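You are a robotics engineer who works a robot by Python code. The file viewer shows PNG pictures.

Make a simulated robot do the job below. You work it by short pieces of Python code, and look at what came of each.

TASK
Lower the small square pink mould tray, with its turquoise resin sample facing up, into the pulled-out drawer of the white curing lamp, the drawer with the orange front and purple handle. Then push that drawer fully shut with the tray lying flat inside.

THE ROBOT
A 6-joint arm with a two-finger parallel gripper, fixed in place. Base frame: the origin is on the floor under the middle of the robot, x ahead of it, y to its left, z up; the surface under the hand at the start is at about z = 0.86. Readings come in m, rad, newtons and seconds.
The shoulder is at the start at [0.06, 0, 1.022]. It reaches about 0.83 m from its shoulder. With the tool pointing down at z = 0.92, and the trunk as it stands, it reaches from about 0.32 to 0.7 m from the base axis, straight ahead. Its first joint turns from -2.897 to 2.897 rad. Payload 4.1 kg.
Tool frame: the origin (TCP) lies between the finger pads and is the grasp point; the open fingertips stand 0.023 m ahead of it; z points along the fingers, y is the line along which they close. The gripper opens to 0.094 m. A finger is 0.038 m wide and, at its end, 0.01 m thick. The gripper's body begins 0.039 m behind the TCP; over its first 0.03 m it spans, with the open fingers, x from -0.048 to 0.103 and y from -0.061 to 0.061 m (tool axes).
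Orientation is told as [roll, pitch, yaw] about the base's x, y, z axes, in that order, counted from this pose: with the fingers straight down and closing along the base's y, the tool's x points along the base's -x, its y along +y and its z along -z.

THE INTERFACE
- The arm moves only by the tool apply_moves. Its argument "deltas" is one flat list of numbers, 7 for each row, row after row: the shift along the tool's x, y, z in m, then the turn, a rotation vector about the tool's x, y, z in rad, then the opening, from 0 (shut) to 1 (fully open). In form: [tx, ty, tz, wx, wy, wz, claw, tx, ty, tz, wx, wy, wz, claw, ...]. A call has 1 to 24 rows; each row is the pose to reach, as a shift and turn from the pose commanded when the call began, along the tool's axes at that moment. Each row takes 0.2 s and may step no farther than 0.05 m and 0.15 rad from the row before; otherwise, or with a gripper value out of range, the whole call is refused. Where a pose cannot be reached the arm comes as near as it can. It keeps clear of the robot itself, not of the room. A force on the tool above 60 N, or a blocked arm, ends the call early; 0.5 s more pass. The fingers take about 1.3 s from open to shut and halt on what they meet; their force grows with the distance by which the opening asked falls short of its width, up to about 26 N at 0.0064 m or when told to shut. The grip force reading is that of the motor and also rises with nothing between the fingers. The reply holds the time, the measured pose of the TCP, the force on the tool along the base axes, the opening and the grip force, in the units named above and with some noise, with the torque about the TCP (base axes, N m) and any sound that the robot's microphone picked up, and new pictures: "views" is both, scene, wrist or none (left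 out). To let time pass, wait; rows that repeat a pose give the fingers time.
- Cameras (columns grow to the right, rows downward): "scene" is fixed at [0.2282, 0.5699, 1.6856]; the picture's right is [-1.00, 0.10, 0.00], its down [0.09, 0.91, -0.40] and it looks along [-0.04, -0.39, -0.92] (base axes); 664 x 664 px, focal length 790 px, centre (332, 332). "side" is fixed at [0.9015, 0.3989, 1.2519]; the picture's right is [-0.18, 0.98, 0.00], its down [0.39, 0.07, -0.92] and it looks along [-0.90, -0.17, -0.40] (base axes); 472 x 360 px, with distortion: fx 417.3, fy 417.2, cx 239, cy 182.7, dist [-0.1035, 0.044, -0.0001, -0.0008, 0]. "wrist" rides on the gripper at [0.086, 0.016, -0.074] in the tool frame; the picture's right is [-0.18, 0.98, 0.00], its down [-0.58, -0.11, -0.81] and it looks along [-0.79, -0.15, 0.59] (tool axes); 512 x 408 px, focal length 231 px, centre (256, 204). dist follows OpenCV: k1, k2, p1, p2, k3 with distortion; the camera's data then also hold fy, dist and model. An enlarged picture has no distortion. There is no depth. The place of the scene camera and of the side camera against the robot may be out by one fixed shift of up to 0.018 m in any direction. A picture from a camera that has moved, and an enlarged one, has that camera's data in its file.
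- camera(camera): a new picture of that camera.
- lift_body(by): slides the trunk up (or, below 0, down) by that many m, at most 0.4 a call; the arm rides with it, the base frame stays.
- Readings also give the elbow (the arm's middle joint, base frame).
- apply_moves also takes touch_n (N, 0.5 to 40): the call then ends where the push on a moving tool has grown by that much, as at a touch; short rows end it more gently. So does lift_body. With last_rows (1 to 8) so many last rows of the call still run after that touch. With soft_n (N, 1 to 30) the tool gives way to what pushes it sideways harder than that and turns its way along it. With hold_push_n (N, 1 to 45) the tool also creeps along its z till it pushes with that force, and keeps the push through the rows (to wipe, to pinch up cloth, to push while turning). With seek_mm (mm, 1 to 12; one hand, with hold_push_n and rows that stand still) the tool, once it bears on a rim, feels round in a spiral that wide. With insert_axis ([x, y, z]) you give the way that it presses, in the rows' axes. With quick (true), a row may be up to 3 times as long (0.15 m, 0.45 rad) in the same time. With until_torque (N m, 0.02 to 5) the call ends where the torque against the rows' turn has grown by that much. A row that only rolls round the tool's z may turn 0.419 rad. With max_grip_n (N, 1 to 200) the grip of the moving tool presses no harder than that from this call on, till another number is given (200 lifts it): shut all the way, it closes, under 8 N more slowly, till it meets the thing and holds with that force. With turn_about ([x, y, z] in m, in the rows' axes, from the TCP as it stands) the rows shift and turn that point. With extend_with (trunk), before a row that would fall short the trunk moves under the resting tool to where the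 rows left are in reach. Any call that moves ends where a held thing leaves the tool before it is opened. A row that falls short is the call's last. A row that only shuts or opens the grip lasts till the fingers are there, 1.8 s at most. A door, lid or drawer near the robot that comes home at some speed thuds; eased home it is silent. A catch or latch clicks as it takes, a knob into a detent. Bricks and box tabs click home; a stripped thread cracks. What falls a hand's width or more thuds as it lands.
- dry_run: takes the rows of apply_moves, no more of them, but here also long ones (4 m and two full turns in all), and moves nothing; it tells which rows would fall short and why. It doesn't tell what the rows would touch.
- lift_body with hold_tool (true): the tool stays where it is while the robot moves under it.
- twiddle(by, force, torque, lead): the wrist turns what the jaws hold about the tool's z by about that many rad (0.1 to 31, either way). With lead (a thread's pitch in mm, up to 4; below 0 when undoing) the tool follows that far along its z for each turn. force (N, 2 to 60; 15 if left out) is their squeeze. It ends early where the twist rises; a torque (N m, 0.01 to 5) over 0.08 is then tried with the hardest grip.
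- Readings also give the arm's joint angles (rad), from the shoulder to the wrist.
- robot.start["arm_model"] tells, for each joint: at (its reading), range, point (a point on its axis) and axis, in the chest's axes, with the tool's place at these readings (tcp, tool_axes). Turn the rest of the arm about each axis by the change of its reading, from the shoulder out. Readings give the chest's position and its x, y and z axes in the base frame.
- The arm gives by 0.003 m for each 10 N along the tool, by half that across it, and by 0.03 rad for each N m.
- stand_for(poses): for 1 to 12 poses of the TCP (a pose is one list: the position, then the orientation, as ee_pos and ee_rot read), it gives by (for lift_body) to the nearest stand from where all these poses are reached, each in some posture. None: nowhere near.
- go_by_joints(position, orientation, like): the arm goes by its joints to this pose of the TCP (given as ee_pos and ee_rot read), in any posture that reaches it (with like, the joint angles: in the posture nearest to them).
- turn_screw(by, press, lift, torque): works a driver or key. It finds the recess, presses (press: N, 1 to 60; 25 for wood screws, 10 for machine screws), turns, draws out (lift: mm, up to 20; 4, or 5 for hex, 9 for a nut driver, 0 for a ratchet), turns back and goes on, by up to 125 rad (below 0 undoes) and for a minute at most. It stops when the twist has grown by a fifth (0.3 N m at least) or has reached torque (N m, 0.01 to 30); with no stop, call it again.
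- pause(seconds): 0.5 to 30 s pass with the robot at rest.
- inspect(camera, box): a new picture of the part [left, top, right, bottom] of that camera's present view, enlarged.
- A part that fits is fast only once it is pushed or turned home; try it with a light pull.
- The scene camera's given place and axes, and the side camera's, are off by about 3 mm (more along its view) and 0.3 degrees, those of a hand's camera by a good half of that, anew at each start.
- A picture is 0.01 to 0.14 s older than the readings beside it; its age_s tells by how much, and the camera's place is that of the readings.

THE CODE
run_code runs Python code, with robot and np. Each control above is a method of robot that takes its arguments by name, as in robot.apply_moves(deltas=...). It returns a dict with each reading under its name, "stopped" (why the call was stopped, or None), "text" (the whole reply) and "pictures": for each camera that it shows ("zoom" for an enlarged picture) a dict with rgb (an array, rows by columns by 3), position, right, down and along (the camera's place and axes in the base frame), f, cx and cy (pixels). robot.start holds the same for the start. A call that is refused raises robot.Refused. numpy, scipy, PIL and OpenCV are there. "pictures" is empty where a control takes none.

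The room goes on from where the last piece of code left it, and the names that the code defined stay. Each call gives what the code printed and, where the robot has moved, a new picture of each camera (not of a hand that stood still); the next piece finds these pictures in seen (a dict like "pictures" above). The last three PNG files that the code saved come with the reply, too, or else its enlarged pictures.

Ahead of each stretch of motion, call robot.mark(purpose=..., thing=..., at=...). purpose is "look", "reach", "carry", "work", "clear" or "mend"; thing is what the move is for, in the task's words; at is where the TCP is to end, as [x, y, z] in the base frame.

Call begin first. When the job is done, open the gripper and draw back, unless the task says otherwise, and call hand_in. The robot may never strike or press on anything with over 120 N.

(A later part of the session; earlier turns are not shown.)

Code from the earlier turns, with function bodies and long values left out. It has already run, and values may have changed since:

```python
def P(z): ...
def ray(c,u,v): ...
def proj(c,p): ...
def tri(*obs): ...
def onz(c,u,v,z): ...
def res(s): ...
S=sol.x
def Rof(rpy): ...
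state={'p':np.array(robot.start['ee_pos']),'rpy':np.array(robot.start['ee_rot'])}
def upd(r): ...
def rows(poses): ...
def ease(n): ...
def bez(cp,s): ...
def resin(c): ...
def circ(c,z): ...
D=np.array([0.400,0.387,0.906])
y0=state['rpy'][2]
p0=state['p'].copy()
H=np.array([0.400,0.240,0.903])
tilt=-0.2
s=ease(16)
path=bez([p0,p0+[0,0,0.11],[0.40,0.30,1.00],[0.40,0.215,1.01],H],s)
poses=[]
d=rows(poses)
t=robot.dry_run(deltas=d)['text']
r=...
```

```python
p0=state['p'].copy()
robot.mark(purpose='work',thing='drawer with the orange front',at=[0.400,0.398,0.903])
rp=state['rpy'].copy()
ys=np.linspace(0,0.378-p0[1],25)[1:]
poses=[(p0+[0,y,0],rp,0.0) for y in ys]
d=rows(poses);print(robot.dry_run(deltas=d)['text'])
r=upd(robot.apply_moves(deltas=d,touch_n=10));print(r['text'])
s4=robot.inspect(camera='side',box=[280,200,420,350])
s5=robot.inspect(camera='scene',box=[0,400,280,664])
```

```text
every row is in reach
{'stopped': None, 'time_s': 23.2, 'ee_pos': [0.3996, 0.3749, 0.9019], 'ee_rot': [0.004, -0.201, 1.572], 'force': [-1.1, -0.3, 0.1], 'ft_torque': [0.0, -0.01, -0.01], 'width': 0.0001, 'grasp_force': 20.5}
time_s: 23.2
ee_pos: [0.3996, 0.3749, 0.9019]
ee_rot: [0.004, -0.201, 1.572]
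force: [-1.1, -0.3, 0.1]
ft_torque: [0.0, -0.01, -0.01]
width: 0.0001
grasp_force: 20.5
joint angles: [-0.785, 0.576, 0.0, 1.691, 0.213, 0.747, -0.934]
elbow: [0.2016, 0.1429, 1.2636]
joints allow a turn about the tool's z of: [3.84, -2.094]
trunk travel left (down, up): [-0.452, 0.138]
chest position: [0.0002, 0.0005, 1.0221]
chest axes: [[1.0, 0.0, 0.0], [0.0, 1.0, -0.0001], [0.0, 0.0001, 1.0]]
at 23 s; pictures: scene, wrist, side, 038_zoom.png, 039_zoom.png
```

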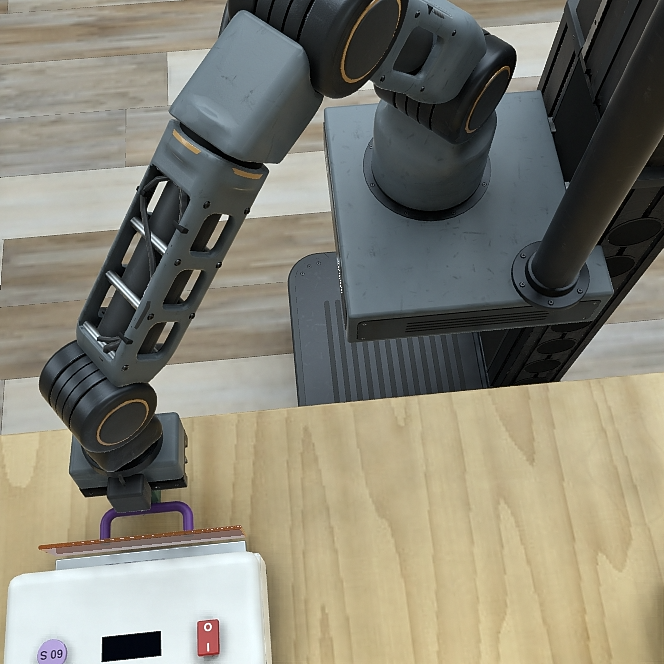

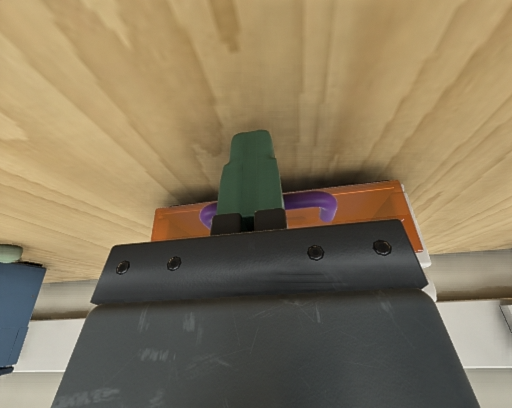

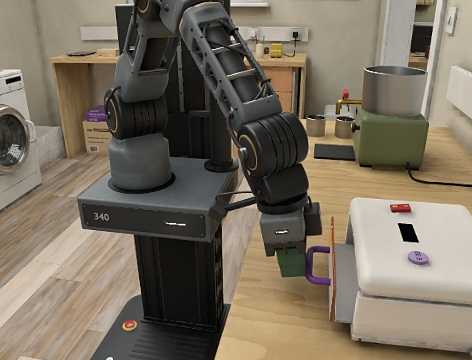

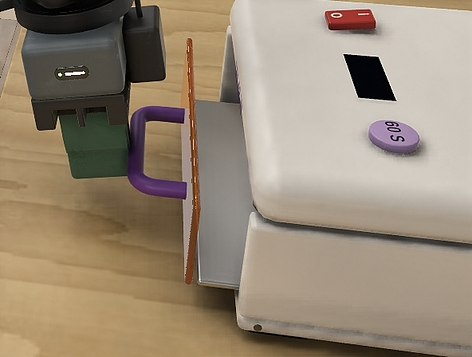

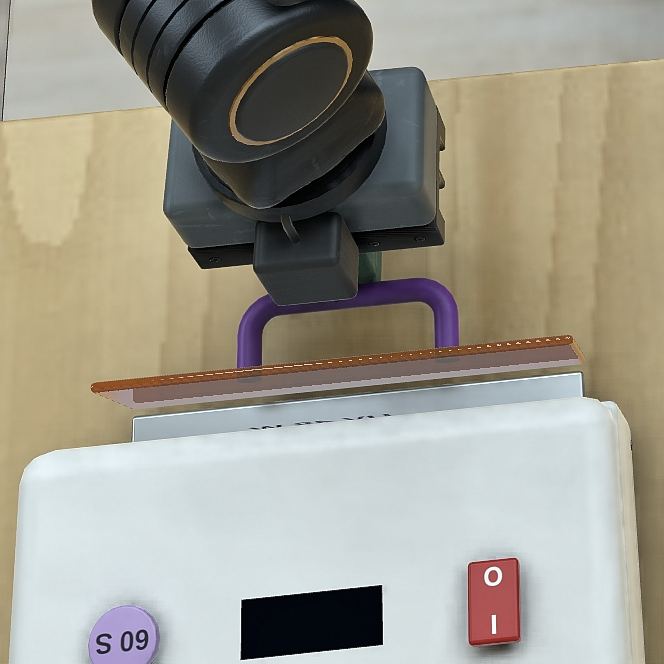

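```python
print('front top +x now',tri((P(s5),92,386),(P(s4),196,207))[0]-S)
p0=state['p'].copy();rp=state['rpy'].copy()
robot.mark(purpose='work',thing='drawer with the orange front',at=[0.400,0.400,0.902])
ys=np.cumsum([0.005,0.005,0.004,0.003,0.002]+[0.0015]*11)
poses=[(p0+[0,y,0],rp,0.0) for y in ys]
r=upd(robot.apply_moves(deltas=rows(poses),touch_n=5));print(r['text'])
s4=robot.inspect(camera='side',box=[280,200,420,350])
s5=robot.inspect(camera='scene',box=[0,400,280,664])
w2=robot.inspect(camera='wrist',box=[300,150,450,290])
```

```text
front top +x now [0.49320304 0.43065977 0.92977384]
{'stopped': "stopped in row 11: the force on the tool changed by as much as was asked; the commanded pose now lies on the row's line, as far along as the tool got", 'time_s': 25.8, 'ee_pos': [0.4005, 0.3993, 0.9028], 'ee_rot': [0.004, -0.201, 1.572], 'force': [0.2, -1.1, -0.2], 'ft_torque': [0.01, 0.02, -0.02], 'width': 0.0001, 'grasp_force': 20.5}
time_s: 25.8
ee_pos: [0.4005, 0.3993, 0.9028]
ee_rot: [0.004, -0.201, 1.572]
force: [0.2, -1.1, -0.2]
ft_torque: [0.01, 0.02, -0.02]
width: 0.0001
grasp_force: 20.5
joint angles: [-0.817, 0.621, 0.0, 1.613, 0.201, 0.773, -0.89]
elbow: [0.2054, 0.1551, 1.2523]
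joints allow a turn about the tool's z of: [3.84, -2.094]
trunk travel left (down, up): [-0.452, 0.138]
chest position: [0.0002, 0.0005, 1.0221]
chest axes: [[1.0, 0.0, 0.0], [0.0, 1.0, -0.0001], [0.0, 0.0001, 1.0]]
stopped in row 11: the force on the tool changed by as much as was asked; the commanded pose now lies on the row's line, as far along as the tool got
at 26 s; pictures: scene, wrist, side, 042_zoom.png, 043_zoom.png, 044_zoom.png
```

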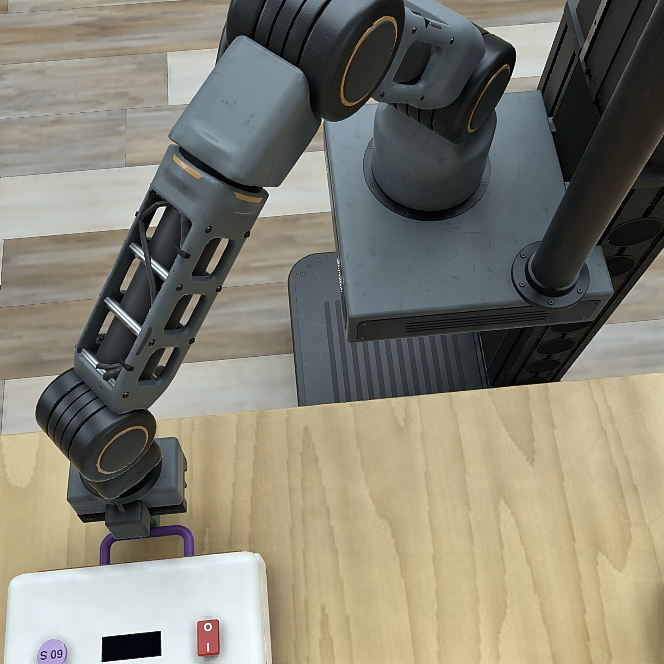

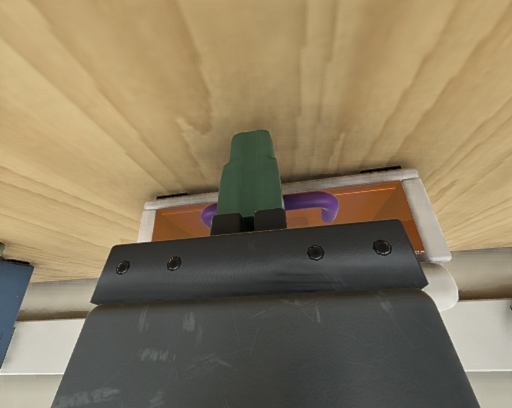

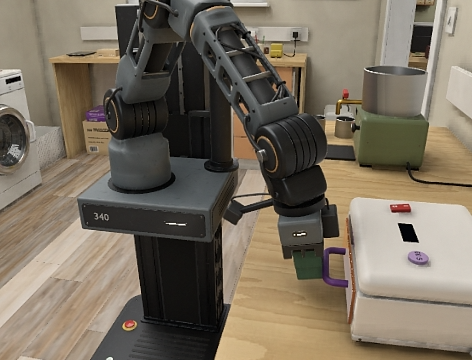

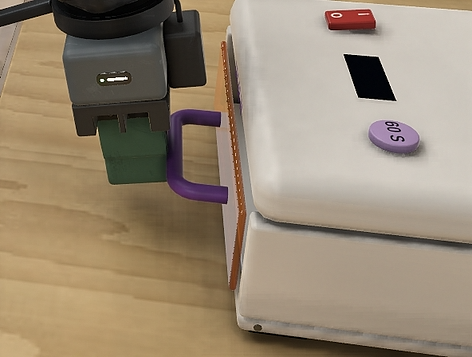

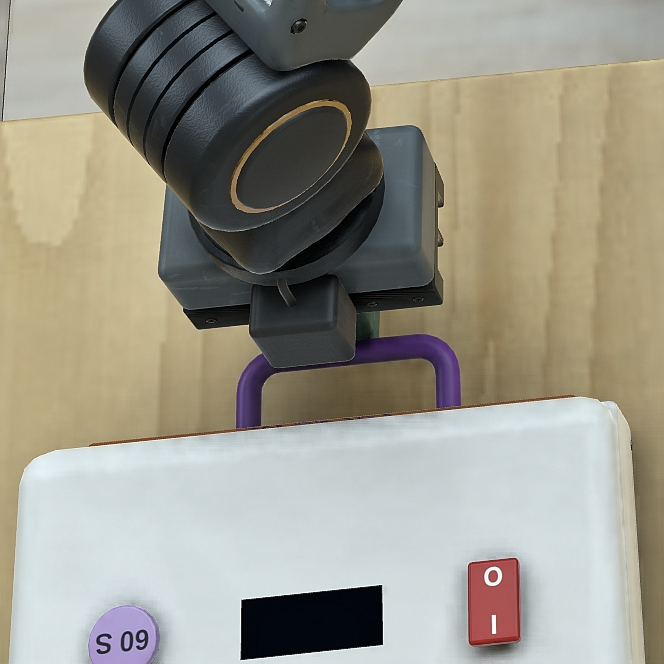

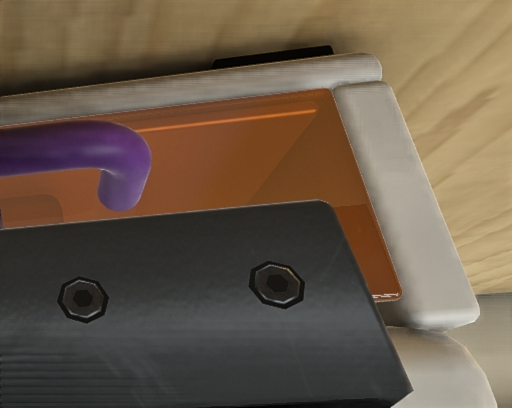

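```python
print('front top +x now',tri((P(s5),90,447),(P(s4),243,212))[0]-S)
a=robot.inspect(camera='side',box=[315,275,390,335])
b=robot.inspect(camera='wrist',box=[375,160,460,270])
c=robot.inspect(camera='wrist',box=[125,180,210,250])
for z in (a,b,c):
    print({k:(v if k!='rgb' else v.shape) for k,v in P(z).items()})
```

```text
front top +x now [0.49290304 0.45395977 0.92977384]
{'position': array([0.9015, 0.3989, 1.2519]), 'right': array([-0.1829,  0.9831,  0.    ]), 'down': array([ 0.3912,  0.0728, -0.9174]), 'along': array([-0.902 , -0.1678, -0.3979]), 'f': 2355.7, 'cx': -418.5, 'cy': -526.0, 'age_s': 0.059, 'rgb': (357, 472, 3)}
{'position': array([0.3866, 0.3001, 0.958 ]), 'right': array([-0.9831,  0.1787,  0.0394]), 'down': array([0.111 , 0.4105, 0.9051]), 'along': array([ 0.1455,  0.8941, -0.4234]), 'f': 856.6, 'cx': -343.0, 'cy': 163.2, 'age_s': 0.042, 'rgb': (408, 512, 3)}
{'position': array([0.3866, 0.3001, 0.958 ]), 'right': array([-0.9831,  0.1787,  0.0394]), 'down': array([0.111 , 0.4105, 0.9051]), 'along': array([ 0.1455,  0.8941, -0.4234]), 'f': 1346.1, 'cx': 771.8, 'cy': 139.9, 'age_s': 0.042, 'rgb': (408, 512, 3)}
at 26 s; pictures: 046_zoom.png, 047_zoom.png, 048_zoom.png
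```

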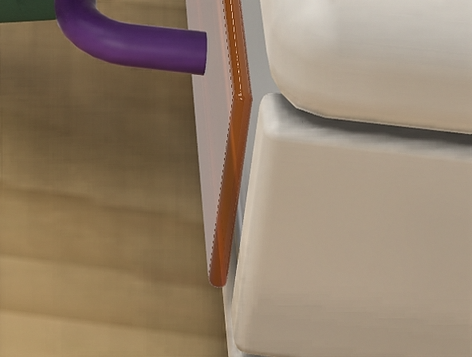

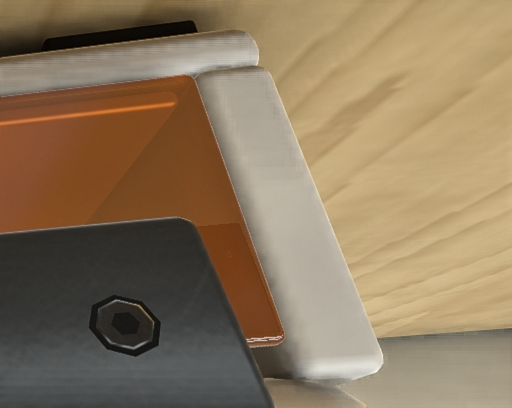

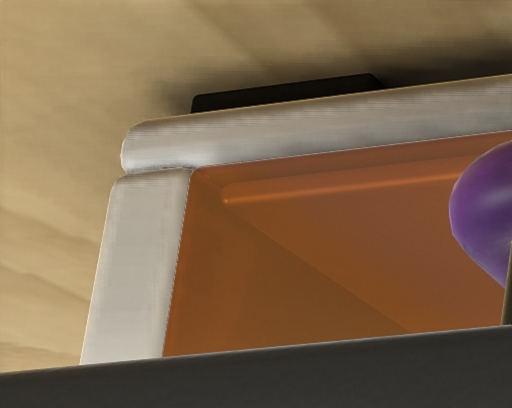

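```python
p0=state['p'].copy();rp=state['rpy'].copy()
Eend=np.array([0.400,0.325,0.970])
robot.mark(purpose='clear',thing='drawer with the orange front',at=[float(x) for x in Eend])
s=ease(9)
path=bez([p0,p0+[0,-0.05,0.005],Eend],s)
poses=[(p,rp,float(np.clip((si-0.05)/0.6,0,1))) for p,si in zip(path,s)]
r=upd(robot.apply_moves(deltas=rows(poses),max_grip_n=200));print(r['text'])
a=robot.inspect(camera='side',box=[315,275,390,335])
b=robot.inspect(camera='wrist',box=[170,120,370,250])
c=robot.inspect(camera='scene',box=[0,400,280,664])
```

```text
{'stopped': None, 'time_s': 28.0, 'ee_pos': [0.3986, 0.3249, 0.9687], 'ee_rot': [0.0, -0.199, 1.574], 'force': [-0.5, 0.4, -0.1], 'ft_torque': [0.02, 0.01, -0.01], 'width': 0.0935, 'grasp_force': 0.0}
time_s: 28.0
ee_pos: [0.3986, 0.3249, 0.9687]
ee_rot: [0.0, -0.199, 1.574]
force: [-0.5, 0.4, -0.1]
ft_torque: [0.02, 0.01, -0.01]
width: 0.0935
grasp_force: 0.0
joint angles: [-0.707, 0.37, 0.0, 1.791, 0.201, 0.86, -0.988]
elbow: [0.1731, 0.0954, 1.2985]
joints allow a turn about the tool's z of: [4.014, -1.92]
trunk travel left (down, up): [-0.452, 0.138]
chest position: [0.0002, 0.0005, 1.022]
chest axes: [[1.0, 0.0, 0.0], [0.0, 1.0, -0.0001], [0.0, 0.0001, 1.0]]
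at 28 s; pictures: scene, wrist, side, 050_zoom.png, 051_zoom.png, 052_zoom.png
```

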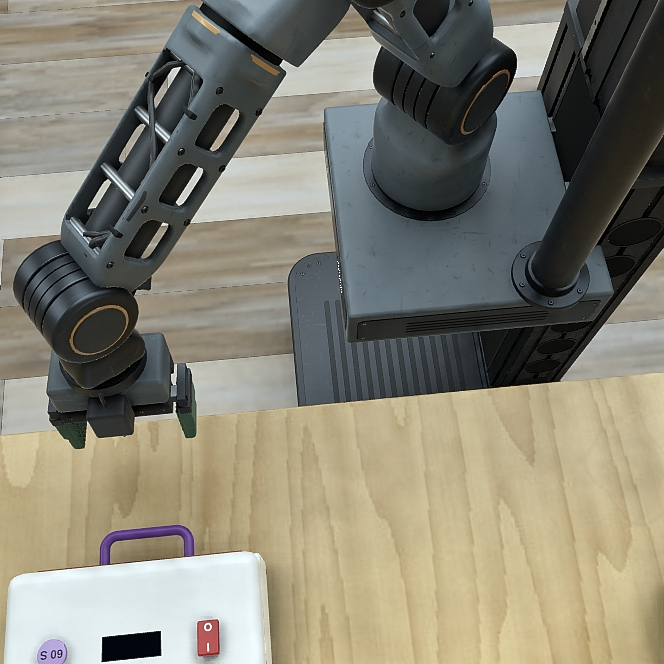

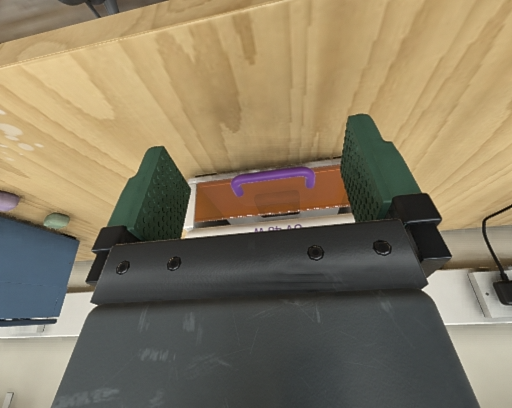

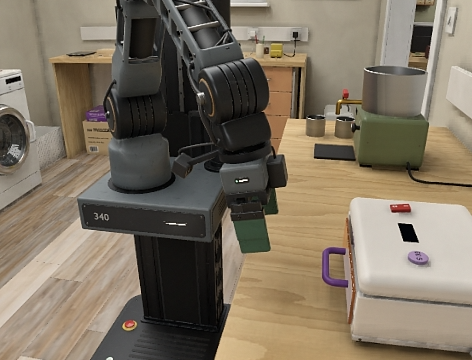

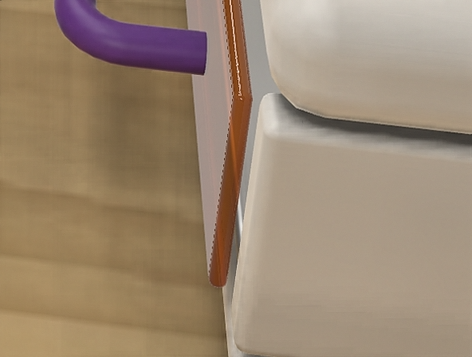

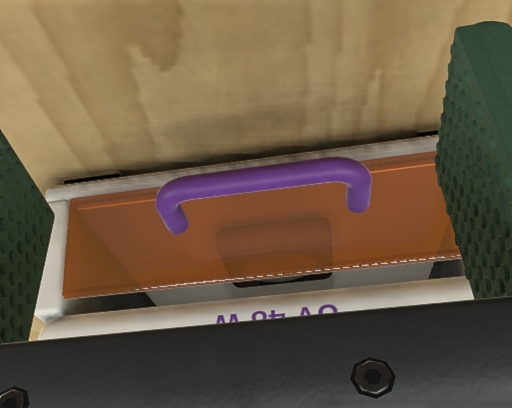

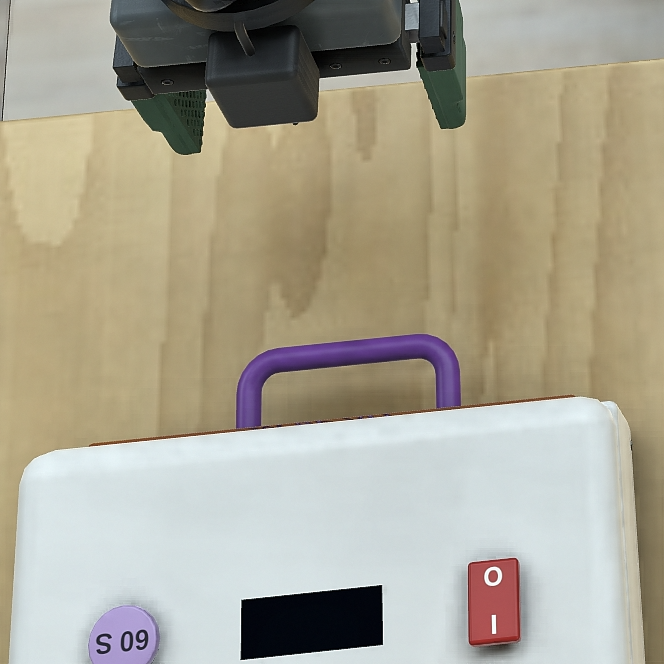

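Request:
hand_in()

```text
Handed in.
```

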